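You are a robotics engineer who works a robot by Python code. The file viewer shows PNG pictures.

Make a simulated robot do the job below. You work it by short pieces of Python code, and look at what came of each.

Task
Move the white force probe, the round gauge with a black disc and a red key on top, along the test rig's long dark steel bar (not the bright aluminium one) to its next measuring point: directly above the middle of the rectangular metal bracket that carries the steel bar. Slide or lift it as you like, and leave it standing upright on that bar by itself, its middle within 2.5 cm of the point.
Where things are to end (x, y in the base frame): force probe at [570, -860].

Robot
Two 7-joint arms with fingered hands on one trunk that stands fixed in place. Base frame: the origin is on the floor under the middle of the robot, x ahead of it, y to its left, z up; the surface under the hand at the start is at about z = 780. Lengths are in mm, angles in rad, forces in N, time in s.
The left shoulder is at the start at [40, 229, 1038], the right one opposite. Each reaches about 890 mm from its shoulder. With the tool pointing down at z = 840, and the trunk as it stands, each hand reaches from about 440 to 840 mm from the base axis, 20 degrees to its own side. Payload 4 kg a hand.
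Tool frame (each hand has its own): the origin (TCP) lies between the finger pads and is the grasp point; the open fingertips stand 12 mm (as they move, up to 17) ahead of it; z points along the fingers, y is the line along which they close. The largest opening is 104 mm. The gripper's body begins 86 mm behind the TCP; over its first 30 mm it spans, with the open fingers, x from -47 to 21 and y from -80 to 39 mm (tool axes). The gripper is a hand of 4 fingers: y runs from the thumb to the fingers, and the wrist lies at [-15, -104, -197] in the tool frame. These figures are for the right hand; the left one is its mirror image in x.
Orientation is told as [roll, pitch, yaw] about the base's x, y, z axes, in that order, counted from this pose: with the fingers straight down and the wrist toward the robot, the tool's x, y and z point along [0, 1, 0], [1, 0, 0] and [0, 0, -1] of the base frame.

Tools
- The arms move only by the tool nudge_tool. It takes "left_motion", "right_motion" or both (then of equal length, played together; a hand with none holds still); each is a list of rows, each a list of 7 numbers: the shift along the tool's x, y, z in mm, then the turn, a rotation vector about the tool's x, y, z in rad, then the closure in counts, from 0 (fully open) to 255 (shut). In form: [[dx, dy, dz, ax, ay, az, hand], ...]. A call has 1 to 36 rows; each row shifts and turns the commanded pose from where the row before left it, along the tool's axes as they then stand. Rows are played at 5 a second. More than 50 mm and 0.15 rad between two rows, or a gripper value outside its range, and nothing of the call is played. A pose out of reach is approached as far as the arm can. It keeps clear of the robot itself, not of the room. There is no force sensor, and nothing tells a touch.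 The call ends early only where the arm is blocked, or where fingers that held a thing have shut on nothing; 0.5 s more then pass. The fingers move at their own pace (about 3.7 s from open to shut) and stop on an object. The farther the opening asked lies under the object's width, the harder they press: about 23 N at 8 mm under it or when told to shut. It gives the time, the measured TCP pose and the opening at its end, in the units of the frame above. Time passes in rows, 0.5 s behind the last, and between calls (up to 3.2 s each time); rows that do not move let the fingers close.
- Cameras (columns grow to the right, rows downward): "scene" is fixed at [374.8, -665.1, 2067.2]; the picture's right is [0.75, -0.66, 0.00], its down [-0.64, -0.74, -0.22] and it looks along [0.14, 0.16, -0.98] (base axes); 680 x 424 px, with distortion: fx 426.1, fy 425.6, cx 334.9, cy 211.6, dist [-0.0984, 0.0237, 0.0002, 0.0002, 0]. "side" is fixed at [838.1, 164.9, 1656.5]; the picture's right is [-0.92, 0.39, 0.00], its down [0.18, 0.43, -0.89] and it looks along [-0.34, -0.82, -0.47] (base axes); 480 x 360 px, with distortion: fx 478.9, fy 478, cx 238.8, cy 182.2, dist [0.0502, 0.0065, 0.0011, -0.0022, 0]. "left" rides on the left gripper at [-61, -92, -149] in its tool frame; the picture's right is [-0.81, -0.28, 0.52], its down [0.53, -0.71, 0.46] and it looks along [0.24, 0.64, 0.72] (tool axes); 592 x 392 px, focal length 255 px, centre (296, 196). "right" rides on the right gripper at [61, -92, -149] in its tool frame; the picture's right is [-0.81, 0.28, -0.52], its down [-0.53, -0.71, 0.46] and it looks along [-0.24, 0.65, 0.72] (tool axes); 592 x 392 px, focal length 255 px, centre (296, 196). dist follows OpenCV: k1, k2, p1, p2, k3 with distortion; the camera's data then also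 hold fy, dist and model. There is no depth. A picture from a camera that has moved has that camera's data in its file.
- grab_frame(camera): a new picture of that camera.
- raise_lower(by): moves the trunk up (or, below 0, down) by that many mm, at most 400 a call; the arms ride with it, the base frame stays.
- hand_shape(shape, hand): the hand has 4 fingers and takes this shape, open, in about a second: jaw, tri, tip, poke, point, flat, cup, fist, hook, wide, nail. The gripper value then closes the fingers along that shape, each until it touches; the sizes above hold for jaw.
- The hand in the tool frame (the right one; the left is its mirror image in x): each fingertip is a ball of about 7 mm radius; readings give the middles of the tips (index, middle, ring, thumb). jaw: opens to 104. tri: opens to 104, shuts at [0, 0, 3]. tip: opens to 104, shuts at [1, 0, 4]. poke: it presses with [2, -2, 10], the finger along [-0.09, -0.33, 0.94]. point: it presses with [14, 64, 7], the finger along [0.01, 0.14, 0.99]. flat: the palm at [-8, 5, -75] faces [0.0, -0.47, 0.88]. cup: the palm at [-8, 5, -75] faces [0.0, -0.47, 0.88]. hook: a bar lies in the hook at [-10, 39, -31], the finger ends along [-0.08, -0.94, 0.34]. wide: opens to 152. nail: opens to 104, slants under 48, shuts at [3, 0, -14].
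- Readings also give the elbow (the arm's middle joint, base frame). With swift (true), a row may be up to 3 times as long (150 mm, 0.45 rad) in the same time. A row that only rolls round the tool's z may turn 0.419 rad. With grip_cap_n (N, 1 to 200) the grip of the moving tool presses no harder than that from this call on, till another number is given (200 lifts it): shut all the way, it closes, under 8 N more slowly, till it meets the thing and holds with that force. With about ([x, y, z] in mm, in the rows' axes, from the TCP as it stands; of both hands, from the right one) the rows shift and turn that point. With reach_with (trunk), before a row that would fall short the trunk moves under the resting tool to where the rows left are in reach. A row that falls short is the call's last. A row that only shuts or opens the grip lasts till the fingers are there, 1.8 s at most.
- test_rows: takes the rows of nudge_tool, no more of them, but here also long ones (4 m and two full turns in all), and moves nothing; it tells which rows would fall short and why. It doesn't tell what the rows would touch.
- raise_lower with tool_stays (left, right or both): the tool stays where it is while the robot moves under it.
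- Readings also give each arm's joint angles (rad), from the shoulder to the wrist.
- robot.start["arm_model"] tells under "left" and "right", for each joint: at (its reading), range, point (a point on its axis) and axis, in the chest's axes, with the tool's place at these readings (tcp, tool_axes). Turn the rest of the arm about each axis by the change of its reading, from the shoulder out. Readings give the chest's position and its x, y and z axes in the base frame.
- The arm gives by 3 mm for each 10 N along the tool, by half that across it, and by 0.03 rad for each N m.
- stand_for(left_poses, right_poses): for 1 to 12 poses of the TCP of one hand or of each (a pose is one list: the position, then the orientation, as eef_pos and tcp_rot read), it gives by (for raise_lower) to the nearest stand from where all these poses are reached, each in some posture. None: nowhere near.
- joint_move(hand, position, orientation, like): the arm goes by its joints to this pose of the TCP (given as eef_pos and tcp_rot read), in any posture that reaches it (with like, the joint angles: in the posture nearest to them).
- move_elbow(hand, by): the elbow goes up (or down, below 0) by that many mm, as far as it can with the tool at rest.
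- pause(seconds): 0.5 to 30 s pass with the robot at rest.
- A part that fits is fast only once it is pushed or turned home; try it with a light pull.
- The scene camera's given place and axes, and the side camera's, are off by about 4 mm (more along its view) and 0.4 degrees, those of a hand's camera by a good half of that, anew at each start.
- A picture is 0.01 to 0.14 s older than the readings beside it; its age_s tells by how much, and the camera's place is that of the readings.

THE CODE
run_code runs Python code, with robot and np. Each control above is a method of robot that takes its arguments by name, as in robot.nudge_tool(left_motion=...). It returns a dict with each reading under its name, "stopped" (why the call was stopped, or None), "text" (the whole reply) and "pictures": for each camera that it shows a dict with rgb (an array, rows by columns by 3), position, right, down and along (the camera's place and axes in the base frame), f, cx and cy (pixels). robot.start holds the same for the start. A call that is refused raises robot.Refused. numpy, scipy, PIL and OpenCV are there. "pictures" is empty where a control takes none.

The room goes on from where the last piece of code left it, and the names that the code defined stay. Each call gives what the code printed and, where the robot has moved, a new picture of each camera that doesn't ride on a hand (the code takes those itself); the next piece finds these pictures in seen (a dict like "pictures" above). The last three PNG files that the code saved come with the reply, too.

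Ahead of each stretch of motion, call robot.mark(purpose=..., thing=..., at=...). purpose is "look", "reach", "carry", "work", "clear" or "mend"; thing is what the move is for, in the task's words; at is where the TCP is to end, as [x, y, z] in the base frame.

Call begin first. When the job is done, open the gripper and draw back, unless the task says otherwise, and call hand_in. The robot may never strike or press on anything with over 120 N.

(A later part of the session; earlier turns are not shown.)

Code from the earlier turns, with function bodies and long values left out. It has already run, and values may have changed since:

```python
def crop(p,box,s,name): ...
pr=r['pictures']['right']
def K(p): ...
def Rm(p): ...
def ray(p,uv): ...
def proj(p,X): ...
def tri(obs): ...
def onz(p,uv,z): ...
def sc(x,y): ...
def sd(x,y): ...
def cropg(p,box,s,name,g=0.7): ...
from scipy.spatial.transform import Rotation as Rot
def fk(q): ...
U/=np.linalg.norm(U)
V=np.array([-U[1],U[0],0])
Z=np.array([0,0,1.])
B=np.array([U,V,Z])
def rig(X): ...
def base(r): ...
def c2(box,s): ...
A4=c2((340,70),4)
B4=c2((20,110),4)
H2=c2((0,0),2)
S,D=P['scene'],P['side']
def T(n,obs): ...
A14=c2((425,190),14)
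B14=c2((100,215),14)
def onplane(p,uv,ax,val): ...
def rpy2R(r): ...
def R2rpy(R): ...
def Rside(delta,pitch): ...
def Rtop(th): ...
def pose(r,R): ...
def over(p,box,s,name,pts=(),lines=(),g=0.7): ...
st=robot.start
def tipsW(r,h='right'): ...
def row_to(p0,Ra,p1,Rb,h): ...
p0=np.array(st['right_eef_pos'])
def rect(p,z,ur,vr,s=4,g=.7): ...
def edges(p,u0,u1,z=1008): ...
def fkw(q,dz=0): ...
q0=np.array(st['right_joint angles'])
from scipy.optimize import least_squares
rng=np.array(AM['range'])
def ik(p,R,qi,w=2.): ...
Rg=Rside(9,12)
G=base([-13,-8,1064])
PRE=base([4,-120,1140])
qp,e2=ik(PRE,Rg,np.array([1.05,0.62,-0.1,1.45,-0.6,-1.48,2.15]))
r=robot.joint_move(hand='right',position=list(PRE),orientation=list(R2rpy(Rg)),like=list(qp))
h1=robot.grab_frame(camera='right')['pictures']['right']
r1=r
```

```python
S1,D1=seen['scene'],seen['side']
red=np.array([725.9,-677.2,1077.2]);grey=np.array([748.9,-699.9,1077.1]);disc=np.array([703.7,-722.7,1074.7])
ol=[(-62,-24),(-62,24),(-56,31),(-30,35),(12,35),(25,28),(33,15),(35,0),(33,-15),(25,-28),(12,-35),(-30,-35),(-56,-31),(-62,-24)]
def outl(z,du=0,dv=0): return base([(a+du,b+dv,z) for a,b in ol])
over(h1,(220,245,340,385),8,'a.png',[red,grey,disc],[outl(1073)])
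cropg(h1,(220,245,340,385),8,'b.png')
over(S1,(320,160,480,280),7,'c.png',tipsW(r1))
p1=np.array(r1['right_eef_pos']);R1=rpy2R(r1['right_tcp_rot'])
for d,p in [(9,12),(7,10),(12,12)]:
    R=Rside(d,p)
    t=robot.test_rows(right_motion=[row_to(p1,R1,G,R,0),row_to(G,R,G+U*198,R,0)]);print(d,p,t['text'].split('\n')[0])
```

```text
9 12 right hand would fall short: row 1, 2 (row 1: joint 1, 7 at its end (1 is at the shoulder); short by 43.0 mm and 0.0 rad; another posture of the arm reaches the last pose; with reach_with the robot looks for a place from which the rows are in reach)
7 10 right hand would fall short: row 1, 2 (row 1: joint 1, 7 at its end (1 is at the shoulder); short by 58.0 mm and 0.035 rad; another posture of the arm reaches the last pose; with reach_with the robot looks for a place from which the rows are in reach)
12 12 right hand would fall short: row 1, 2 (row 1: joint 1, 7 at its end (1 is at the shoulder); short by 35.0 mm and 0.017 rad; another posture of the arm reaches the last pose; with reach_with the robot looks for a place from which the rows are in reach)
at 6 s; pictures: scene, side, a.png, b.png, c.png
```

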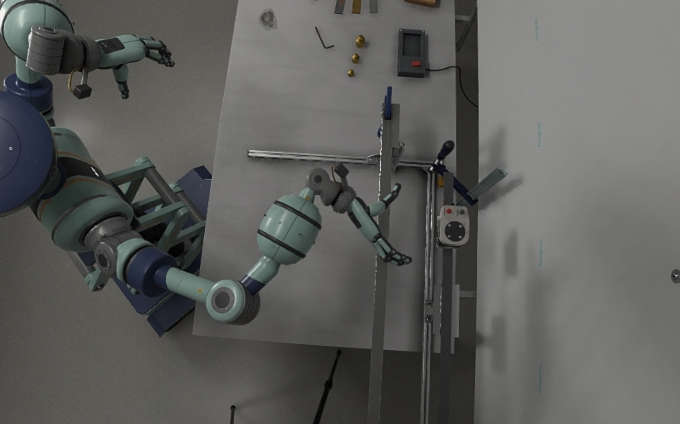

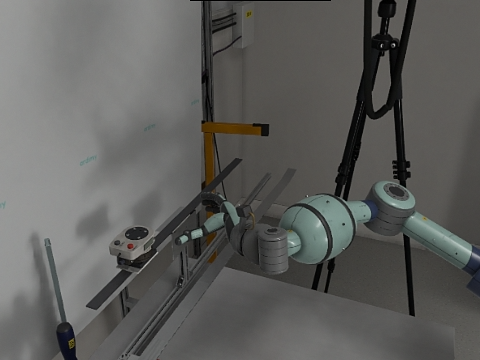

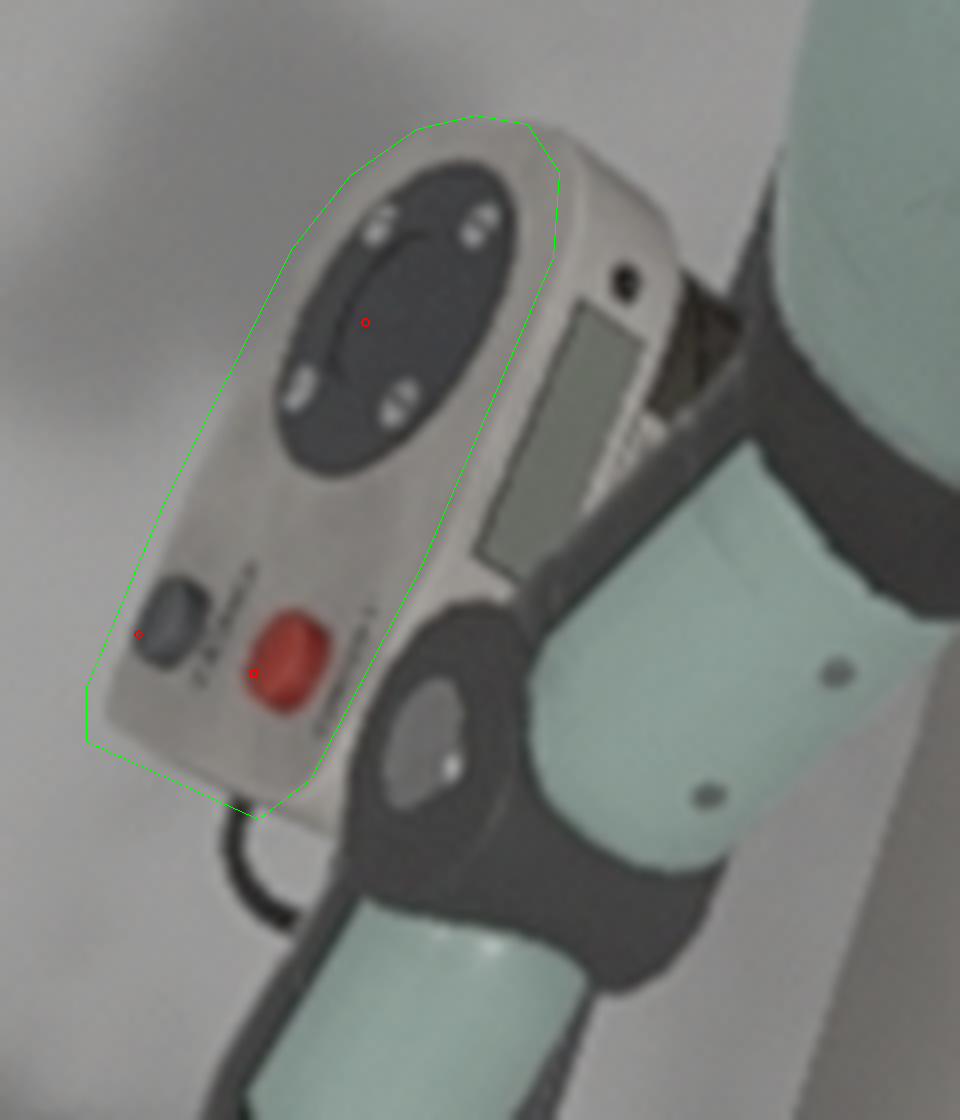

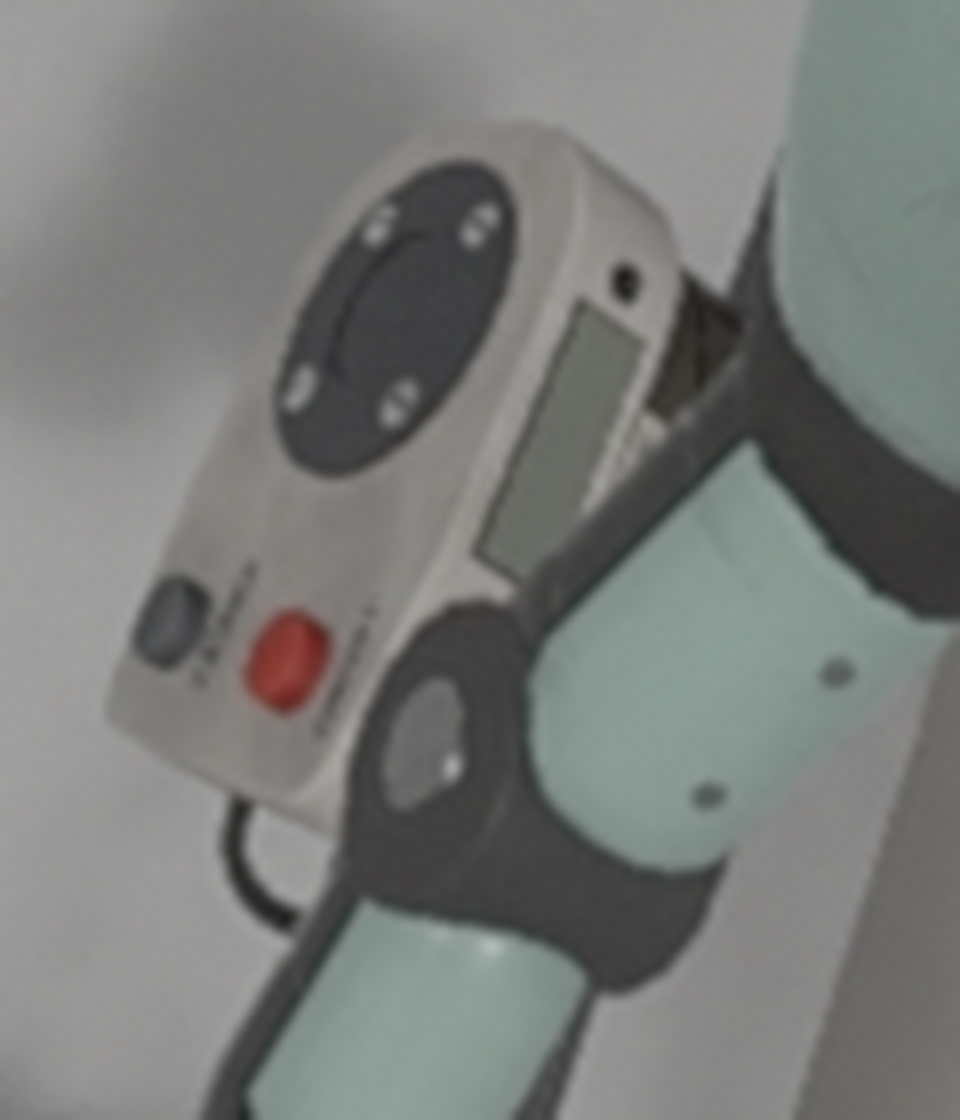

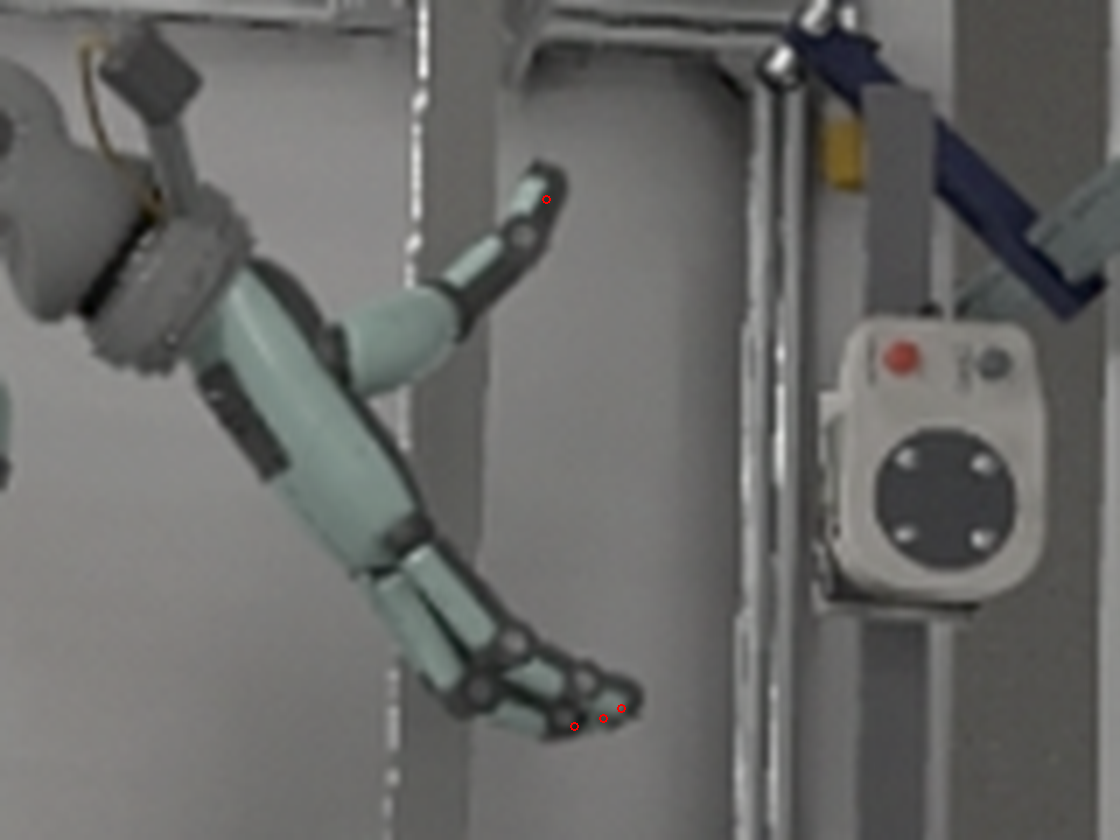

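```python
H8=c2((220,245),8);C7=c2((320,160),7);D8=c2((300,90),8);L8=c2((60,20),8);PR4=c2((220,40),4)
over(D1,(160,180,260,270),10,'a.png',tipsW(r1))
over(h1,(300,115,380,200),10,'b.png',tipsW(r1))
over(pr,(240,160,380,370),5,'c.png',tipsW(st))
def tool(r,X,h='right'): return rpy2R(r[h+'_tcp_rot']).T@(X-np.array(r[h+'_eef_pos']))
def camtool(p,r,h='right'):
    R=rpy2R(r[h+'_tcp_rot']);q=dict(p);m=np.array([1,1,1]) if h=='right' else np.array([-1,1,1])
    q['position']=tool(r,p['position'],h)*m
    for k in('right','down','along'): q[k]=R.T@p[k]*m
    return q
cD,cL,cH=camtool(D,st),camtool(S,st,'left'),camtool(pr,st)
for n,a,b,c in [('tip',(648,722),(520,606),(175,1190)),('IP',(638,668),(521,572),(245,1110)),('MP',(622,550),(495,490),(385,980)),('bulge',(617,460),(485,420),(500,800))]:
    print(n,*tri([(cD,D8(*a)),(cL,L8(*b)),(cH,PR4(*c))]))
cS=camtool(S1,r1)
for a in [(544,183),(523,237),(455,305),(400,338),(335,355)]:
    o,v=ray(cS,C7(*a));print('wide thumb',o+v*(0-o[0])/v[0])
```

```text
tip [ -1.6 -61.9   2.3] [array([-0.7, -0.7]), array([0.3, 1.3]), array([ 1.5, -0.8])]
IP [  1.1 -54.2 -14.8] [array([-0.7, -0.5]), array([0. , 0.4]), array([-1.6,  0.1])]
MP [  3.1 -43.9 -48.1] [array([-0.1, -0.3]), array([0.3, 0.3]), array([0.3, 0.5])]
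bulge [  9.3 -33.6 -75.6] [array([-0. , -0.4]), array([0.9, 0.9]), array([3.7, 1.4])]
wide thumb [  0.  -89.1 -15.4]
wide thumb [  0.  -71.3 -24.9]
wide thumb [  0.  -49.7 -50.7]
wide thumb [  0.  -39.7 -70.2]
wide thumb [  0.  -35.1 -92.1]
at 6 s; pictures: a.png, b.png, c.png
```

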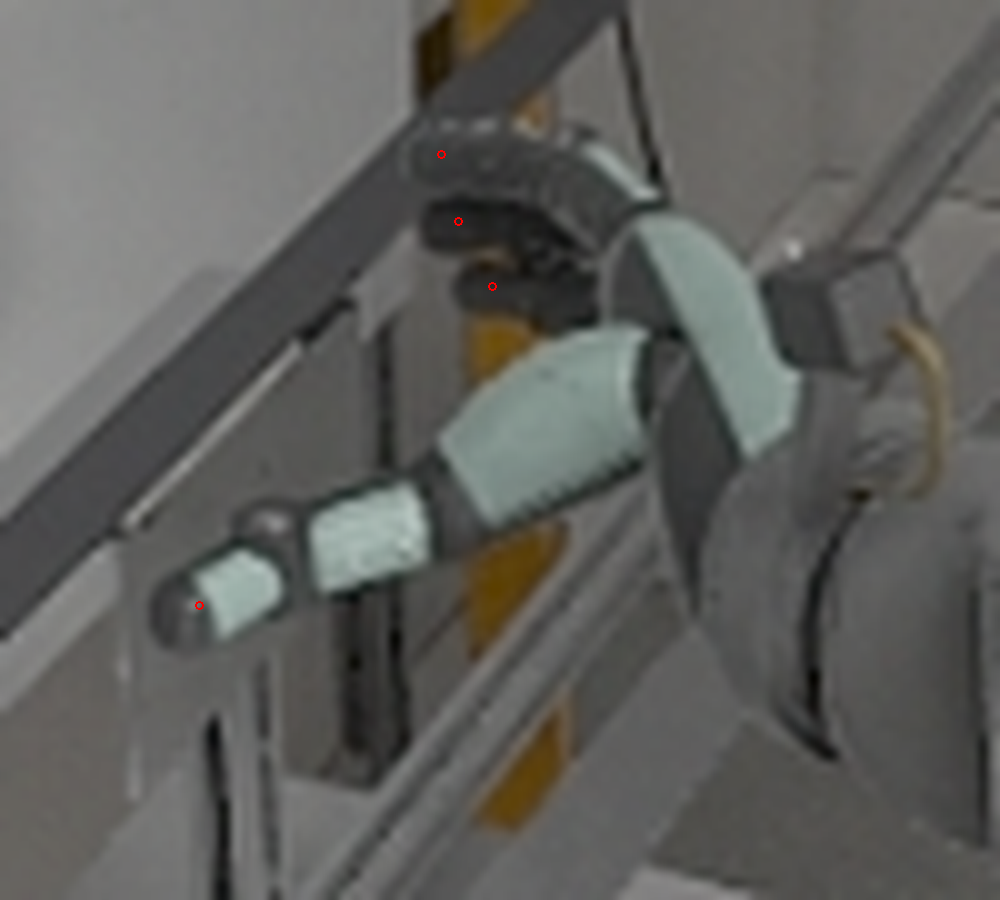

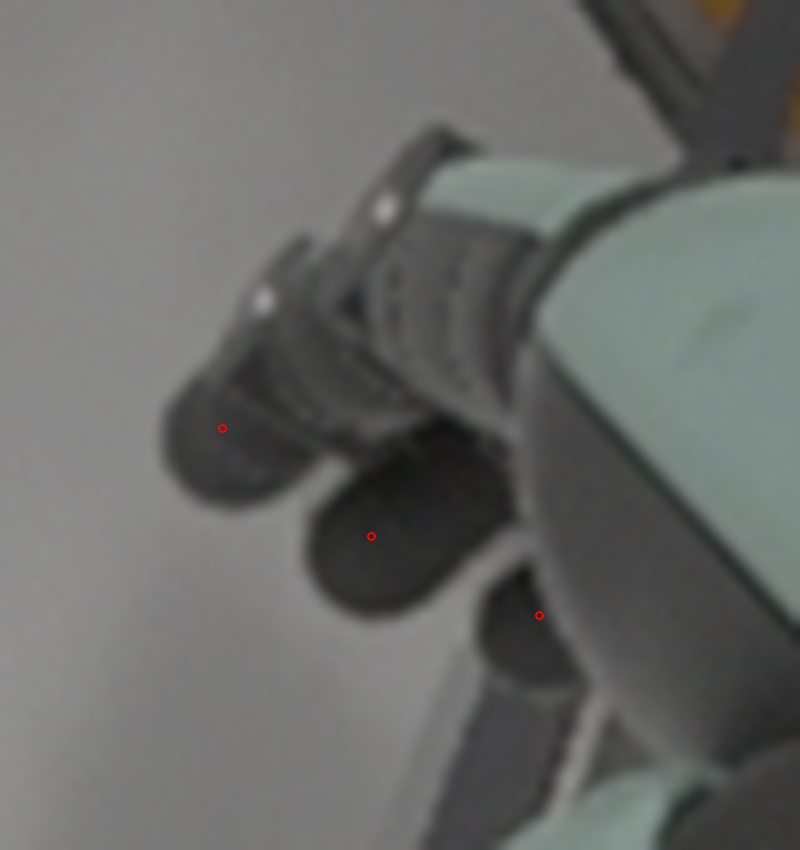

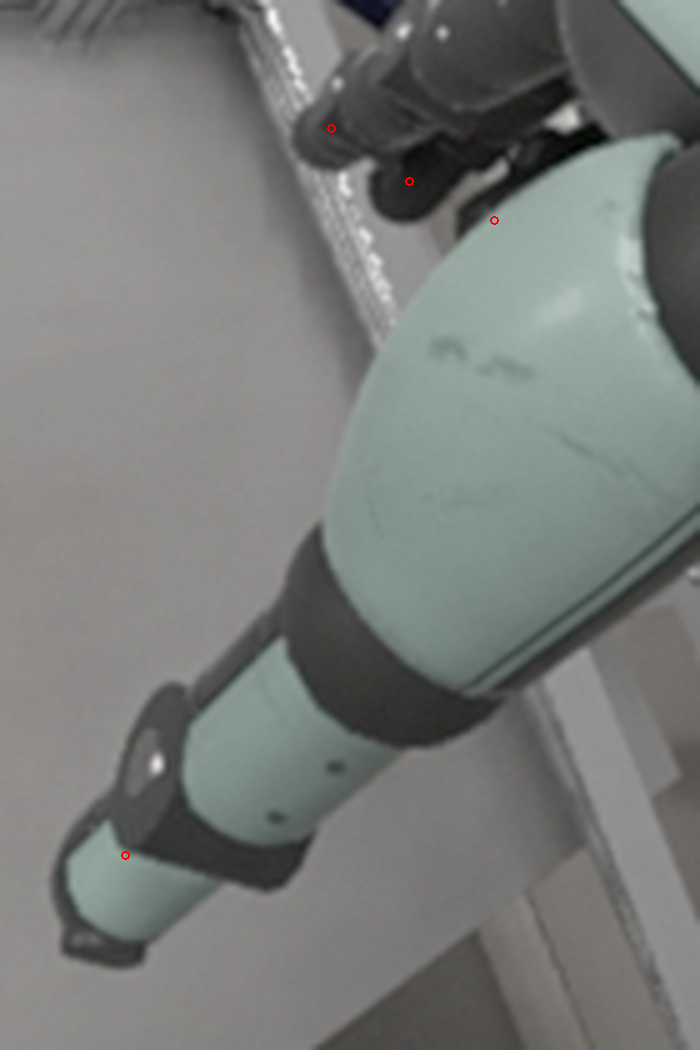

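```python
D10=c2((160,180),10);H10=c2((300,115),10);P5=c2((240,160),5);S5=c2((100,30),5)
def adj(p,x):
    q=dict(p);R=Rm(p);q['position']=p['position']+R.T@x[:3];R2=Rot.from_rotvec(x[3:]).as_matrix()@R
    q['right'],q['down'],q['along']=R2;return q
t0,t1,tl=tipsW(st),tipsW(r1),tipsW(st,'left')
known=[(0,S1,C7(620,697),t1[0]),(0,S1,C7(543,188),t1[3]),(0,S,S5(955,1060),t0[0]),(0,S,S5(360,171),tl[0]),(0,S,S5(126,329),tl[3]),
(1,D1,D10(437,157),t1[0]),(1,D1,D10(450,224),t1[1]),(1,D1,D10(483,288),t1[2]),(1,D1,D10(195,608),t1[3]),(1,D,D8(237,828),t0[0]),(1,D,D8(647,718),t0[3]),
(2,h1,H10(230,440),t1[0]),(2,h1,H10(377,548),t1[1]),(2,h1,H10(543,622),t1[2]),(2,pr,P5(331,133),t0[0]),(2,pr,P5(407,186),t0[1])]
feat={'red':[(0,S,A14(334,297)),(1,D,B14(425,436)),(2,h1,H8(287,661))],
'grey':[(0,S,A14(518,308)),(1,D,B14(240,386)),(2,h1,H8(172,622))],
's1':[(0,S,A14(342,495)),(1,D,B14(542,317)),(2,h1,H8(398,403))],
's2':[(0,S,A14(494,507)),(1,D,B14(388,277)),(2,h1,H8(299,388))],
's3':[(0,S,A14(340,648)),(1,D,B14(635,229)),(2,h1,H8(481,225))],
's4':[(0,S,A14(493,657)),(1,D,B14(485,192)),(2,h1,H8(379,225))],
'logo':[(0,S,np.array((541,252))),(1,D,B4(273,200)),(2,h1,H2(350,413))],
'handle':[(0,S,A4(437,298)),(1,D,B4(175,865)),(2,pr,H2(659,229))],
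'barfar':[(1,D,B4(876,195)),(2,h1,H2(786,155))],
'alufar':[(1,D,B4(1090,236)),(2,h1,H2(944,73))],
'profend':[(0,S,np.array((248,153))),(2,pr,H2(113,330))],
'w1':[(0,S,np.array((351,73))),(2,pr,H2(362,151))],
'w3':[(0,S,np.array((360,41))),(2,pr,H2(360,96))],
'barnear':[(0,S,sc(351,14)),(1,D,sd(107.5,838))]}
names=list(feat);X0=np.array([tri([(p,uv) for _,p,uv in feat[n]])[0] for n in names])
sg=np.array([[3,3,5,.005,.005,.005]]*2+[[1.7,1.7,3,.003,.003,.003]])
def res(x):
    c=x[:18].reshape(3,6)*sg;X=x[18:].reshape(-1,3);o=[x[:18]]
    for i,p,uv,Xk in known:o.append((proj(adj(p,c[i]),Xk)[0]-uv)/(.6 if i<2 else 1.2))
    for n,Xk in zip(names,X):
        for i,p,uv in feat[n]:o.append((proj(adj(p,c[i]),Xk)[0]-uv)/((.25 if n in names[:6] else .7)*(1 if i<2 else 2)))
    return np.concatenate(o)
s=least_squares(res,np.r_[np.zeros(18),X0.ravel()],loss='soft_l1');CA=s.x[:18].reshape(3,6)*sg;XF=dict(zip(names,s.x[18:].reshape(-1,3)))
print(s.cost,s.x[:18].round(1))
for n in names:print(n,rig(XF[n]))
Sa,Da,ha=adj(S,CA[0]),adj(D,CA[1]),adj(h1,CA[2])
dc=rig(np.mean([XF[n] for n in('s1','s2','s3','s4')],0));print('disc',dc,base(dc))
zb=XF['barnear'][2]
for u0 in [-130,-100,90,130,160,190,260,300]:
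    print(u0,edges(Sa,u0,u0+25,zb),edges(Da,u0,u0+25,zb))
for a in [(570,260),(675,300),(582,298),(645,340),(474,552),(645,405),(665,430)]:
    print(a,onplane(ha,H8(*a),1,dc[1]-34))
for a in [(295,800),(335,835),(108,715)]:
    print(a,rig(onz(ha,H8(*a),dc[2]-3)))
for a in [(420,515),(430,628)]:
    print(a,onplane(Da,B14(*a),0,dc[0]-62))
```

```text
47.18259271579618 [-0.3  0.2  0.1  0.5 -0.3 -0.5 -0.3  0.3  1.5 -0.1 -0.4  0.5 -0.2 -0.6
  0.2  0.4 -0.2 -0.5]
red [ -43.9  -15.3 1074.2]
grey [ -43.9   16.6 1074.5]
s1 [  -9.5  -13.3 1073.3]
s2 [  -9.3   13.5 1073.5]
s3 [  17.1  -13.3 1072.9]
s4 [  16.9   13.3 1073.2]
logo [  61.9  150.6 1195.3]
handle [-236.     0.1 1023.4]
barfar [ 588.    -3.9 1000.2]
alufar [ 666.3 -161.9  956.9]
profend [-261.1 -580.2  785.3]
w1 [-563.7 -267.9  790.1]
w3 [-685.3 -243.5  795.2]
barnear [-164.1    0.4 1006.1]
disc [   3.8    0.1 1073.2] [ 700.7 -725.1 1073.2]
-130 [ 13.1 -10.6] [ 13.6 -13.4]
-100 [ 13.7 -11.4] [ 13.3 -13.8]
90 [ 13.1 -12.2] [ 11.6 -15.6]
130 [ 12.8 -12.3] [ 11.3 -15.5]
160 [ 12.5 -13.1] [ 11.  -15.7]
190 [ 12.4 -13.2] [ 10.2 -15.7]
260 [ 12.3 -12.9] [  9.7 -17. ]
300 [ 11.7 -12.1] [  9.2 -13.9]
(570, 260) [  14.   -33.9 1070.5]
(675, 300) [  18.1  -33.9 1051.1]
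(582, 298) [  10.6  -33.9 1066.2]
(645, 340) [  10.9  -33.9 1053.5]
(474, 552) [ -24.5  -33.9 1066.7]
(645, 405) [   3.4  -33.9 1049.4]
(665, 430) [   2.1  -33.9 1044.6]
(295, 800) [ -57.7  -23.9 1070.2]
(335, 835) [ -59.3  -34.6 1070.2]
(108, 715) [ -57.2   28.5 1070.2]
(420, 515) [ -58.2  -23.8 1072. ]
(430, 628) [ -58.2  -23.2 1051.6]
at 6 s; pictures: none, as the robot has not moved
```

```python
Rg=Rside(11.5,12)@Rot.from_rotvec([0,0,-np.radians(2)]).as_matrix();G=base([-10.4,-6,1060])
print('y axis',(B@Rg[:,1]).round(3).tolist())
robot.mark(purpose='reach',thing='force probe',at=list(G))
r=robot.move_elbow(hand='right',by=-190);print(r['text'])
p1=np.array(r['right_eef_pos']);R1=rpy2R(r['right_tcp_rot'])
t=robot.test_rows(right_motion=[row_to(p1,R1,G,Rg,0),row_to(G,Rg,G+U*196,Rg,0),[0,0,-100,0,0,0,0]]);print(t['text'])
```

```text
y axis [0.978, 0.206, 0.034]
time: 6.5
left_eef_pos: [381.5, -49.5, 1264.6]
left_tcp_rot: [0.003, -0.001, 0.001]
left_gripper_width: 103.6
left_shape: jaw
left_fingertips: [[-6.3, 58.0, 3.8], [10.8, 58.8, 3.6], [28.0, 59.0, 0.3], [-0.1, -59.3, 2.0]]
left_joint angles: [2.454, 0.119, -1.253, 1.382, 1.738, -1.946, 1.332]
left_elbow: [251.9, 242.1, 1310.0]
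right_eef_pos: [614.0, -639.8, 1139.6]
right_tcp_rot: [1.358, -0.004, -2.197]
right_gripper_width: 151.6
right_shape: wide
right_fingertips: [[6.3, 82.0, -14.3], [-11.1, 83.0, -13.5], [-27.9, 83.5, -17.1], [0.2, -83.7, -15.4]]
right_joint angles: [-1.087, 2.03, 1.29, 1.494, 0.346, -1.676, 2.866]
right_elbow: [201.8, -524.4, 1112.4]
right hand out of reach, approached as far as the arm can: row 1
trunk travel left (down, up): [-243.0, 264.0]
chest position: [14.1, 0.5, 1037.9]
chest axes: [[0.9999, 0.0001, -0.0135], [-0.0001, 1.0, -0.0001], [0.0135, 0.0001, 0.9999]]
right hand would fall short: row 1, 2 (row 1: joint 1, 7 at its end (1 is at the shoulder); short by 37.0 mm and 0.017 rad; another posture of the arm reaches the last pose; with reach_with the robot looks for a place from which the rows are in reach)
right fingertips at the last pose, as now bent (base frame): [[433.0, -859.0, 1092.0], [431.0, -859.0, 1075.0], [424.0, -855.0, 1059.0], [522.0, -718.0, 1081.0]]
at 7 s; pictures: scene, side
```

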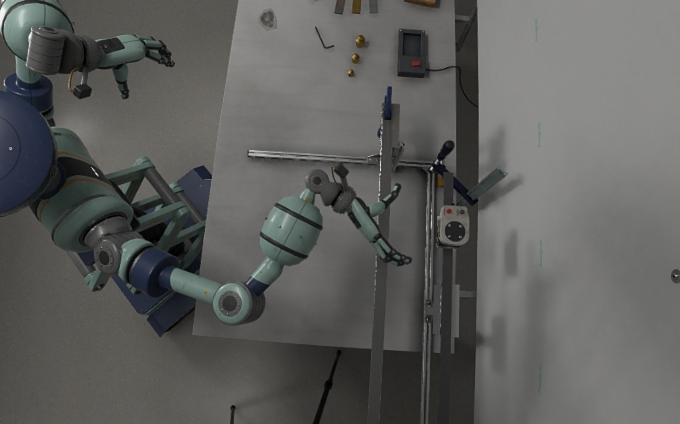

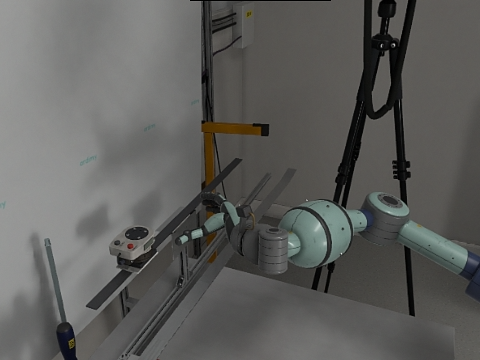

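```python
q1=np.array(r['right_joint angles']);print(fkw(q1)[0],r['right_eef_pos'])
from scipy.optimize import minimize
def best(p,R,dz,qi):
    def eq(x):
        t,Rq,_=fkw(x[:7],dz);return np.r_[(t-p)/300,Rot.from_matrix(R.T@Rq).as_rotvec()]
    s=minimize(lambda x:-x[7],np.r_[qi,0],constraints=[{'type':'eq','fun':eq},{'type':'ineq','fun':lambda x:np.r_[x[:7]-rng[:,0]-x[7],rng[:,1]-x[:7]-x[7]]}],method='SLSQP',options={'maxiter':80})
    return s.x[:7],s.x[7],s.success
def Rgr(d,p,ro=2): return Rside(d,p)@Rot.from_rotvec([0,0,-np.radians(ro)]).as_matrix()
for d,p in [(11.5,12),(11.5,7),(11.5,18),(15,12),(15,18),(18,15)]:
    for dz in [0,-40,-70,-100,-130]:
        qa,ma,oa=best(G,Rgr(d,p),dz,q1);qb,mb,ob=best(G+U*196,Rgr(d,p),dz,q1)
        print(d,p,dz,qa.round(2).tolist(),round(ma,2),oa,'| end',round(mb,2),ob)
```

```text
[ 614.1 -640.1 1141.2] [614.0, -639.8, 1139.6]
11.5 12 0 [-1.2, 2.28, 0.96, 0.92, 0.5, -1.18, 3.05] -0.05 True | end 0.1 True
11.5 12 -40 [-1.13, 2.3, 0.93, 0.88, 0.55, -1.17, 2.98] 0.03 True | end 0.2 True
11.5 12 -70 [-1.07, 2.33, 0.89, 0.84, 0.61, -1.16, 2.92] 0.08 True | end 0.27 True
11.5 12 -100 [-1.02, 2.38, 0.83, 0.78, 0.69, -1.13, 2.87] 0.13 True | end 0.33 True
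11.5 12 -130 [-1.0, 2.42, 0.83, 0.69, 0.74, -1.1, 2.79] 0.15 True | end 0.39 True
11.5 7 0 [-1.28, 2.25, 1.08, 0.94, 0.34, -1.21, 3.13] -0.12 True | end -0.01 True
11.5 7 -40 [-1.2, 2.26, 1.06, 0.91, 0.39, -1.2, 3.05] -0.05 True | end 0.09 True
11.5 7 -70 [-1.15, 2.29, 1.04, 0.88, 0.43, -1.18, 3.0] 0.0 True | end 0.16 True
11.5 7 -100 [-1.09, 2.32, 1.01, 0.83, 0.48, -1.16, 2.94] 0.06 True | end 0.23 True
11.5 7 -130 [-1.04, 2.36, 0.95, 0.76, 0.55, -1.13, 2.89] 0.11 True | end 0.29 True
11.5 18 0 [-1.11, 2.33, 0.78, 0.87, 0.72, -1.14, 2.96] 0.04 True | end 0.23 True
11.5 18 -40 [-1.04, 2.38, 0.72, 0.82, 0.81, -1.12, 2.89] 0.11 True | end 0.32 True
11.5 18 -70 [-1.0, 2.41, 0.68, 0.77, 0.88, -1.1, 2.82] 0.15 True | end 0.38 True
11.5 18 -100 [-1.01, 2.42, 0.79, 0.69, 0.85, -1.11, 2.71] 0.14 True | end 0.43 True
11.5 18 -130 [-1.04, 2.45, 0.94, 0.57, 0.8, -1.12, 2.59] 0.11 True | end 0.48 True
15 12 0 [-1.19, 2.23, 0.98, 0.98, 0.46, -1.14, 3.04] -0.03 True | end 0.13 True
15 12 -40 [-1.11, 2.25, 0.96, 0.94, 0.52, -1.13, 2.96] 0.04 True | end 0.23 True
15 12 -70 [-1.06, 2.28, 0.92, 0.9, 0.57, -1.12, 2.91] 0.1 True | end 0.3 True
15 12 -100 [-1.0, 2.32, 0.87, 0.85, 0.64, -1.09, 2.85] 0.15 True | end 0.37 True
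15 12 -130 [-0.96, 2.37, 0.81, 0.77, 0.73, -1.06, 2.8] 0.19 True | end 0.42 True
15 18 0 [-1.09, 2.28, 0.81, 0.93, 0.67, -1.1, 2.94] 0.06 True | end 0.27 True
15 18 -40 [-1.02, 2.32, 0.76, 0.89, 0.75, -1.09, 2.87] 0.13 True | end 0.36 True
15 18 -70 [-0.97, 2.36, 0.69, 0.83, 0.84, -1.06, 2.82] 0.19 True | end 0.42 True
15 18 -100 [-0.97, 2.38, 0.77, 0.76, 0.84, -1.07, 2.72] 0.19 True | end 0.47 True
15 18 -130 [-0.99, 2.4, 0.9, 0.66, 0.82, -1.08, 2.6] 0.16 True | end 0.53 True
18 15 0 [-1.13, 2.21, 0.91, 1.0, 0.53, -1.08, 2.98] 0.03 True | end 0.23 True
18 15 -40 [-1.05, 2.24, 0.88, 0.96, 0.6, -1.07, 2.9] 0.1 True | end 0.33 True
18 15 -70 [-0.99, 2.28, 0.84, 0.92, 0.67, -1.06, 2.84] 0.16 True | end 0.4 True
18 15 -100 [-0.94, 2.32, 0.77, 0.86, 0.75, -1.03, 2.79] 0.21 True | end 0.46 True
18 15 -130 [-0.94, 2.35, 0.83, 0.78, 0.78, -1.02, 2.69] 0.22 True | end 0.52 True
at 7 s; pictures: none, as the robot has not moved
```

```python
r=robot.raise_lower(by=-70);print(r['text']);r2=r
p1=np.array(r['right_eef_pos']);R1=rpy2R(r['right_tcp_rot']);print(rig(p1))
h2=robot.grab_frame(camera='right')['pictures']['right']
over(adj(h2,CA[2]),(130,170,350,350),5,'a.png',[XF[n] for n in names[:6]],[outl(1071,3.8),outl(1050,3.8)])
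for d,p in [(11.5,12),(12,15),(13,17),(15,18)]:
    R=Rgr(d,p)
    for ex in (0,8):
        t=robot.test_rows(right_motion=[row_to(p1,R1,G+V*ex,R,0),row_to(G,R,G+U*196,R,0),[0,0,-100,0,0,0,0]]);print(d,p,ex,t['text'].split('\n')[0])
```

```text
time: 7.9
left_eef_pos: [378.2, -51.3, 1197.3]
left_tcp_rot: [0.003, -0.001, 0.001]
left_gripper_width: 103.6
left_shape: jaw
left_fingertips: [[-6.3, 58.0, 3.8], [10.8, 58.8, 3.6], [28.0, 59.0, 0.3], [-0.1, -59.3, 2.0]]
left_joint angles: [2.456, 0.117, -1.255, 1.379, 1.738, -1.946, 1.328]
left_elbow: [245.5, 241.9, 1240.8]
right_eef_pos: [615.9, -640.4, 1070.4]
right_tcp_rot: [1.363, -0.002, -2.196]
right_gripper_width: 151.6
right_shape: wide
right_fingertips: [[6.3, 82.0, -14.3], [-11.1, 83.0, -13.5], [-27.9, 83.5, -17.1], [0.2, -83.7, -15.4]]
right_joint angles: [-1.101, 2.03, 1.311, 1.492, 0.335, -1.676, 2.862]
right_elbow: [201.7, -525.3, 1042.6]
trunk travel left (down, up): [-173.0, 334.0]
chest position: [12.1, 0.1, 968.7]
chest axes: [[0.9999, 0.0, -0.0129], [0.0, 1.0, -0.0002], [0.0129, 0.0002, 0.9999]]
[   3.6 -119.8 1070.4]
11.5 12 0 every row is in reach
11.5 12 8 every row is in reach
12 15 0 every row is in reach
12 15 8 every row is in reach
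13 17 0 every row is in reach
13 17 8 every row is in reach
15 18 0 every row is in reach
15 18 8 every row is in reach
at 8 s; pictures: scene, side, a.png
```

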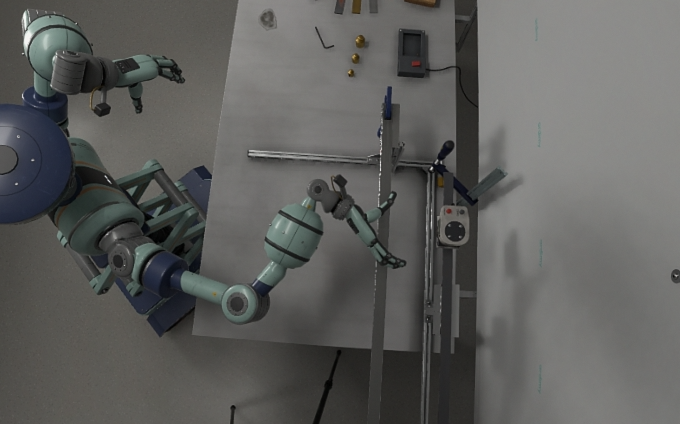

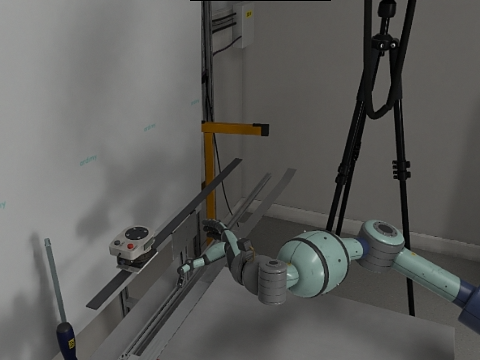

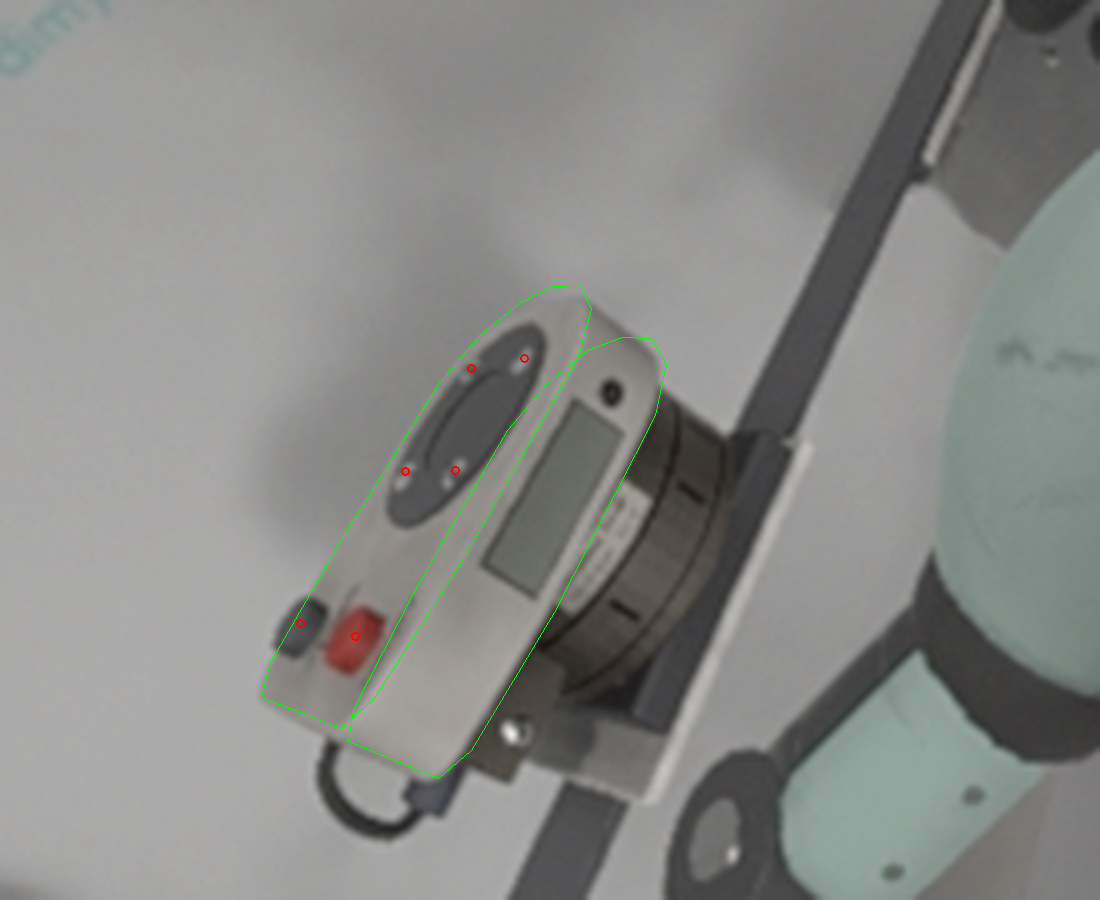

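```python
from scipy.spatial.transform import Slerp
def rows_from(poses,p,R,hs):
    out=[]
    for (pn,Rn),h in zip(poses,hs):
        out.append([float(x) for x in row_to(p,R,pn,Rn,h)]);p,R=pn,Rn
    return out
def line(p,R,pn,Rn,n):
    s=np.arange(1,n+1)/n;s=s*s*(3-2*s);sl=Slerp([0,1],Rot.from_matrix([R,Rn]))
    return [(p+(pn-p)*k,sl(k).as_matrix()) for k in s]
def cur(r): return np.array(r['right_eef_pos']),rpy2R(r['right_tcp_rot'])
def show(r):
    p,R=cur(r);print('stopped',r['stopped'],'tcp',rig(p),'rot',r['right_tcp_rot'],'w',r['right_gripper_width'],'\nq',r['right_joint angles'],'\ntips',r['right_fingertips'],'\n',rig(tipsW(r)),[l for l in r['text'].split('\n') if 'hand' in l or 'chest pos' in l])
Rg=Rgr(12,15);G=base([-12.4,-6,1060])
robot.mark(purpose='reach',thing='force probe',at=list(G))
rows=rows_from(line(p1,R1,G,Rg,10),p1,R1,np.linspace(0,27,10).round())
t=robot.test_rows(right_motion=rows);print(t['text'])
if t['text'].startswith('every'):
    r=robot.nudge_tool(right_motion=rows);show(r);r3=r;print(R2rpy(Rg).round(3).tolist())
    h3=robot.grab_frame(camera='right')['pictures']['right']
    cropg(h3,(130,130,400,392),4,'a.png')
    cropg(robot.grab_frame(camera='scene')['pictures']['scene'],(380,170,490,280),9,'b.png')
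    cropg(robot.grab_frame(camera='side')['pictures']['side'],(90,200,200,290),9,'c.png')
```

```text
every row is in reach
right fingertips at the last pose, as now bent (base frame): [[654.0, -772.0, 1071.0], [650.0, -772.0, 1055.0], [643.0, -767.0, 1039.0], [740.0, -631.0, 1061.0]]
stopped None tcp [ -12.    -6.9 1058.8] rot [1.311, -0.036, -2.136] w 134.6 
q [-1.112, 2.318, 1.028, 0.82, 0.581, -1.178, 2.813] 
tips [[6.7, 74.2, -7.0], [-10.5, 75.3, -5.7], [-26.9, 76.3, -10.3], [-0.4, -75.5, -6.9]] 
 [[  61.2    4.1 1069.7]
 [  63.5    1.3 1052.8]
 [  66.9   -6.8 1038.2]
 [ -84.3  -29.8 1057.5]] ['chest position: [13.7, -0.1, 968.1]']
[1.309, -0.034, -2.135]
at 11 s; pictures: scene, side, a.png, b.png, c.png
```

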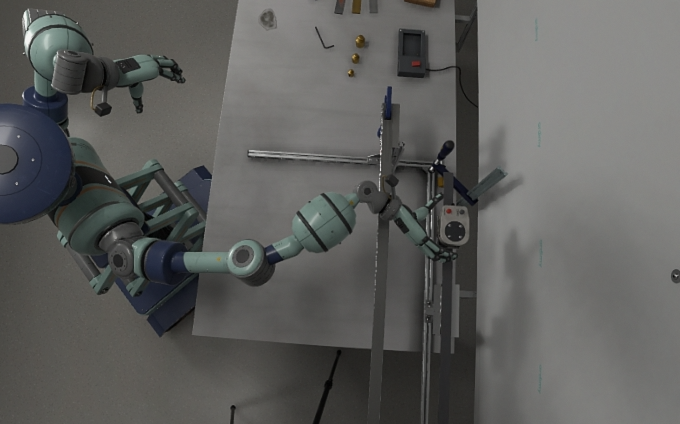

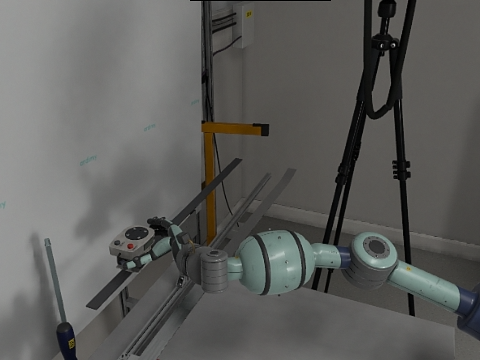

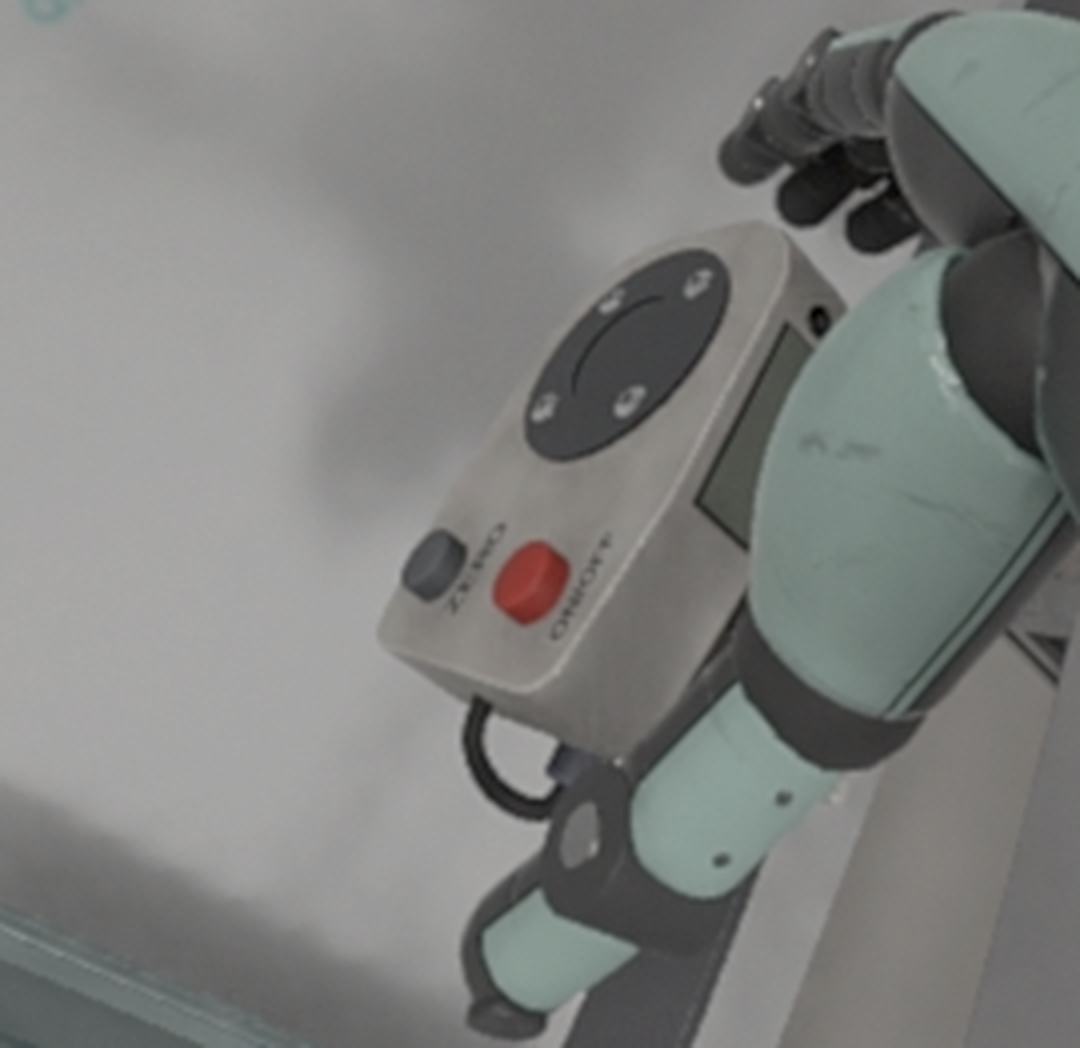

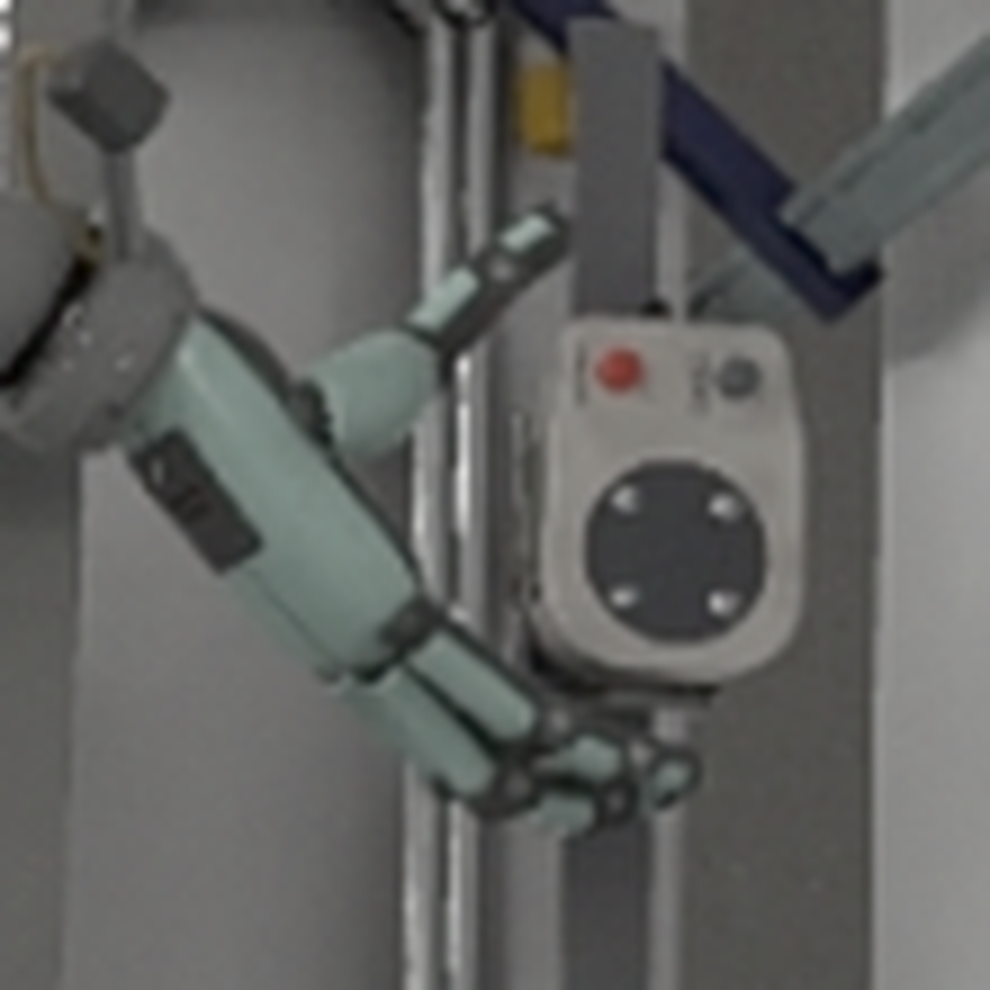

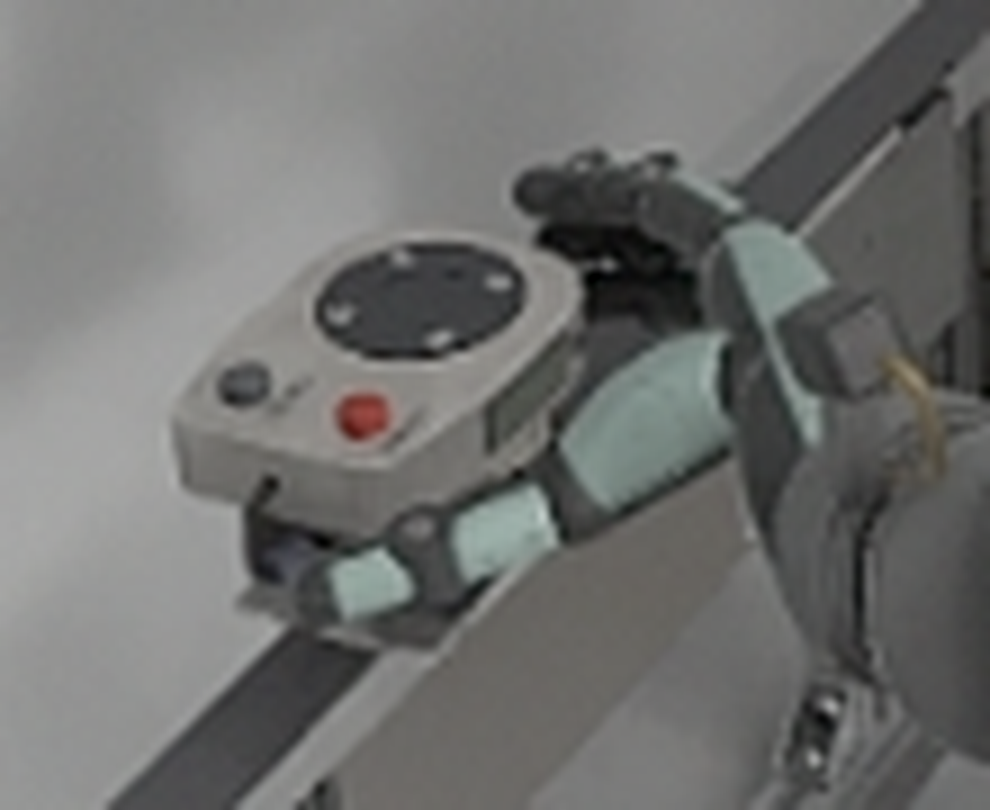

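```python
p,R=cur(r3);G2=p+Z*2.4+V*1.0
robot.mark(purpose='reach',thing='force probe',at=list(G2))
poses=[(p+(G2-p)*k,R) for k in (.5,1,1,1,1,1,1,1,1,1)]
r=robot.nudge_tool(right_motion=rows_from(poses,p,R,[38,49,60,68,76,84,92,100,104,104]),grip_cap_n=10);show(r);r4=r
def snap(du=0):
    h=robot.grab_frame(camera='right')['pictures']['right'];s=robot.grab_frame(camera='scene')['pictures']['scene'];d=robot.grab_frame(camera='side')['pictures']['side']
    pts=[XF[n]+U*du for n in names[:6]]
    over(adj(h,CA[2]),(150,130,420,392),4,'a.png',pts)
    c=proj(Sa,base([du-10,-20,1050]))[0].astype(int);b1=(c[0]-45,c[1]-45,c[0]+45,c[1]+45);over(adj(s,CA[0]),b1,11,'b.png',pts)
    c=proj(Da,base([du-10,-15,1045]))[0].astype(int);b2=(c[0]-45,c[1]-40,c[0]+45,c[1]+40);over(adj(d,CA[1]),b2,11,'c.png',pts)
    print(b1,b2);return h,s,d
h4,s4,d4=snap()
```

```text
stopped None tcp [ -11.4   -3.6 1060.9] rot [1.309, -0.036, -2.137] w 98.5 
q [-1.115, 2.327, 1.031, 0.798, 0.586, -1.169, 2.803] 
tips [[6.3, 57.5, 3.6], [-11.1, 56.5, 4.5], [-28.3, 51.6, 0.5], [-0.2, -56.0, 2.5]] 
 [[  43.4   13.7 1068.1]
 [  43.9   10.  1051.1]
 [  41.4    1.  1035.3]
 [ -66.5  -13.3 1058. ]] ['chest position: [13.6, -0.2, 968.1]']
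(np.int64(398), np.int64(181), np.int64(488), np.int64(271)) (np.int64(94), np.int64(208), np.int64(184), np.int64(288))
at 14 s; pictures: scene, side, a.png, b.png, c.png
```

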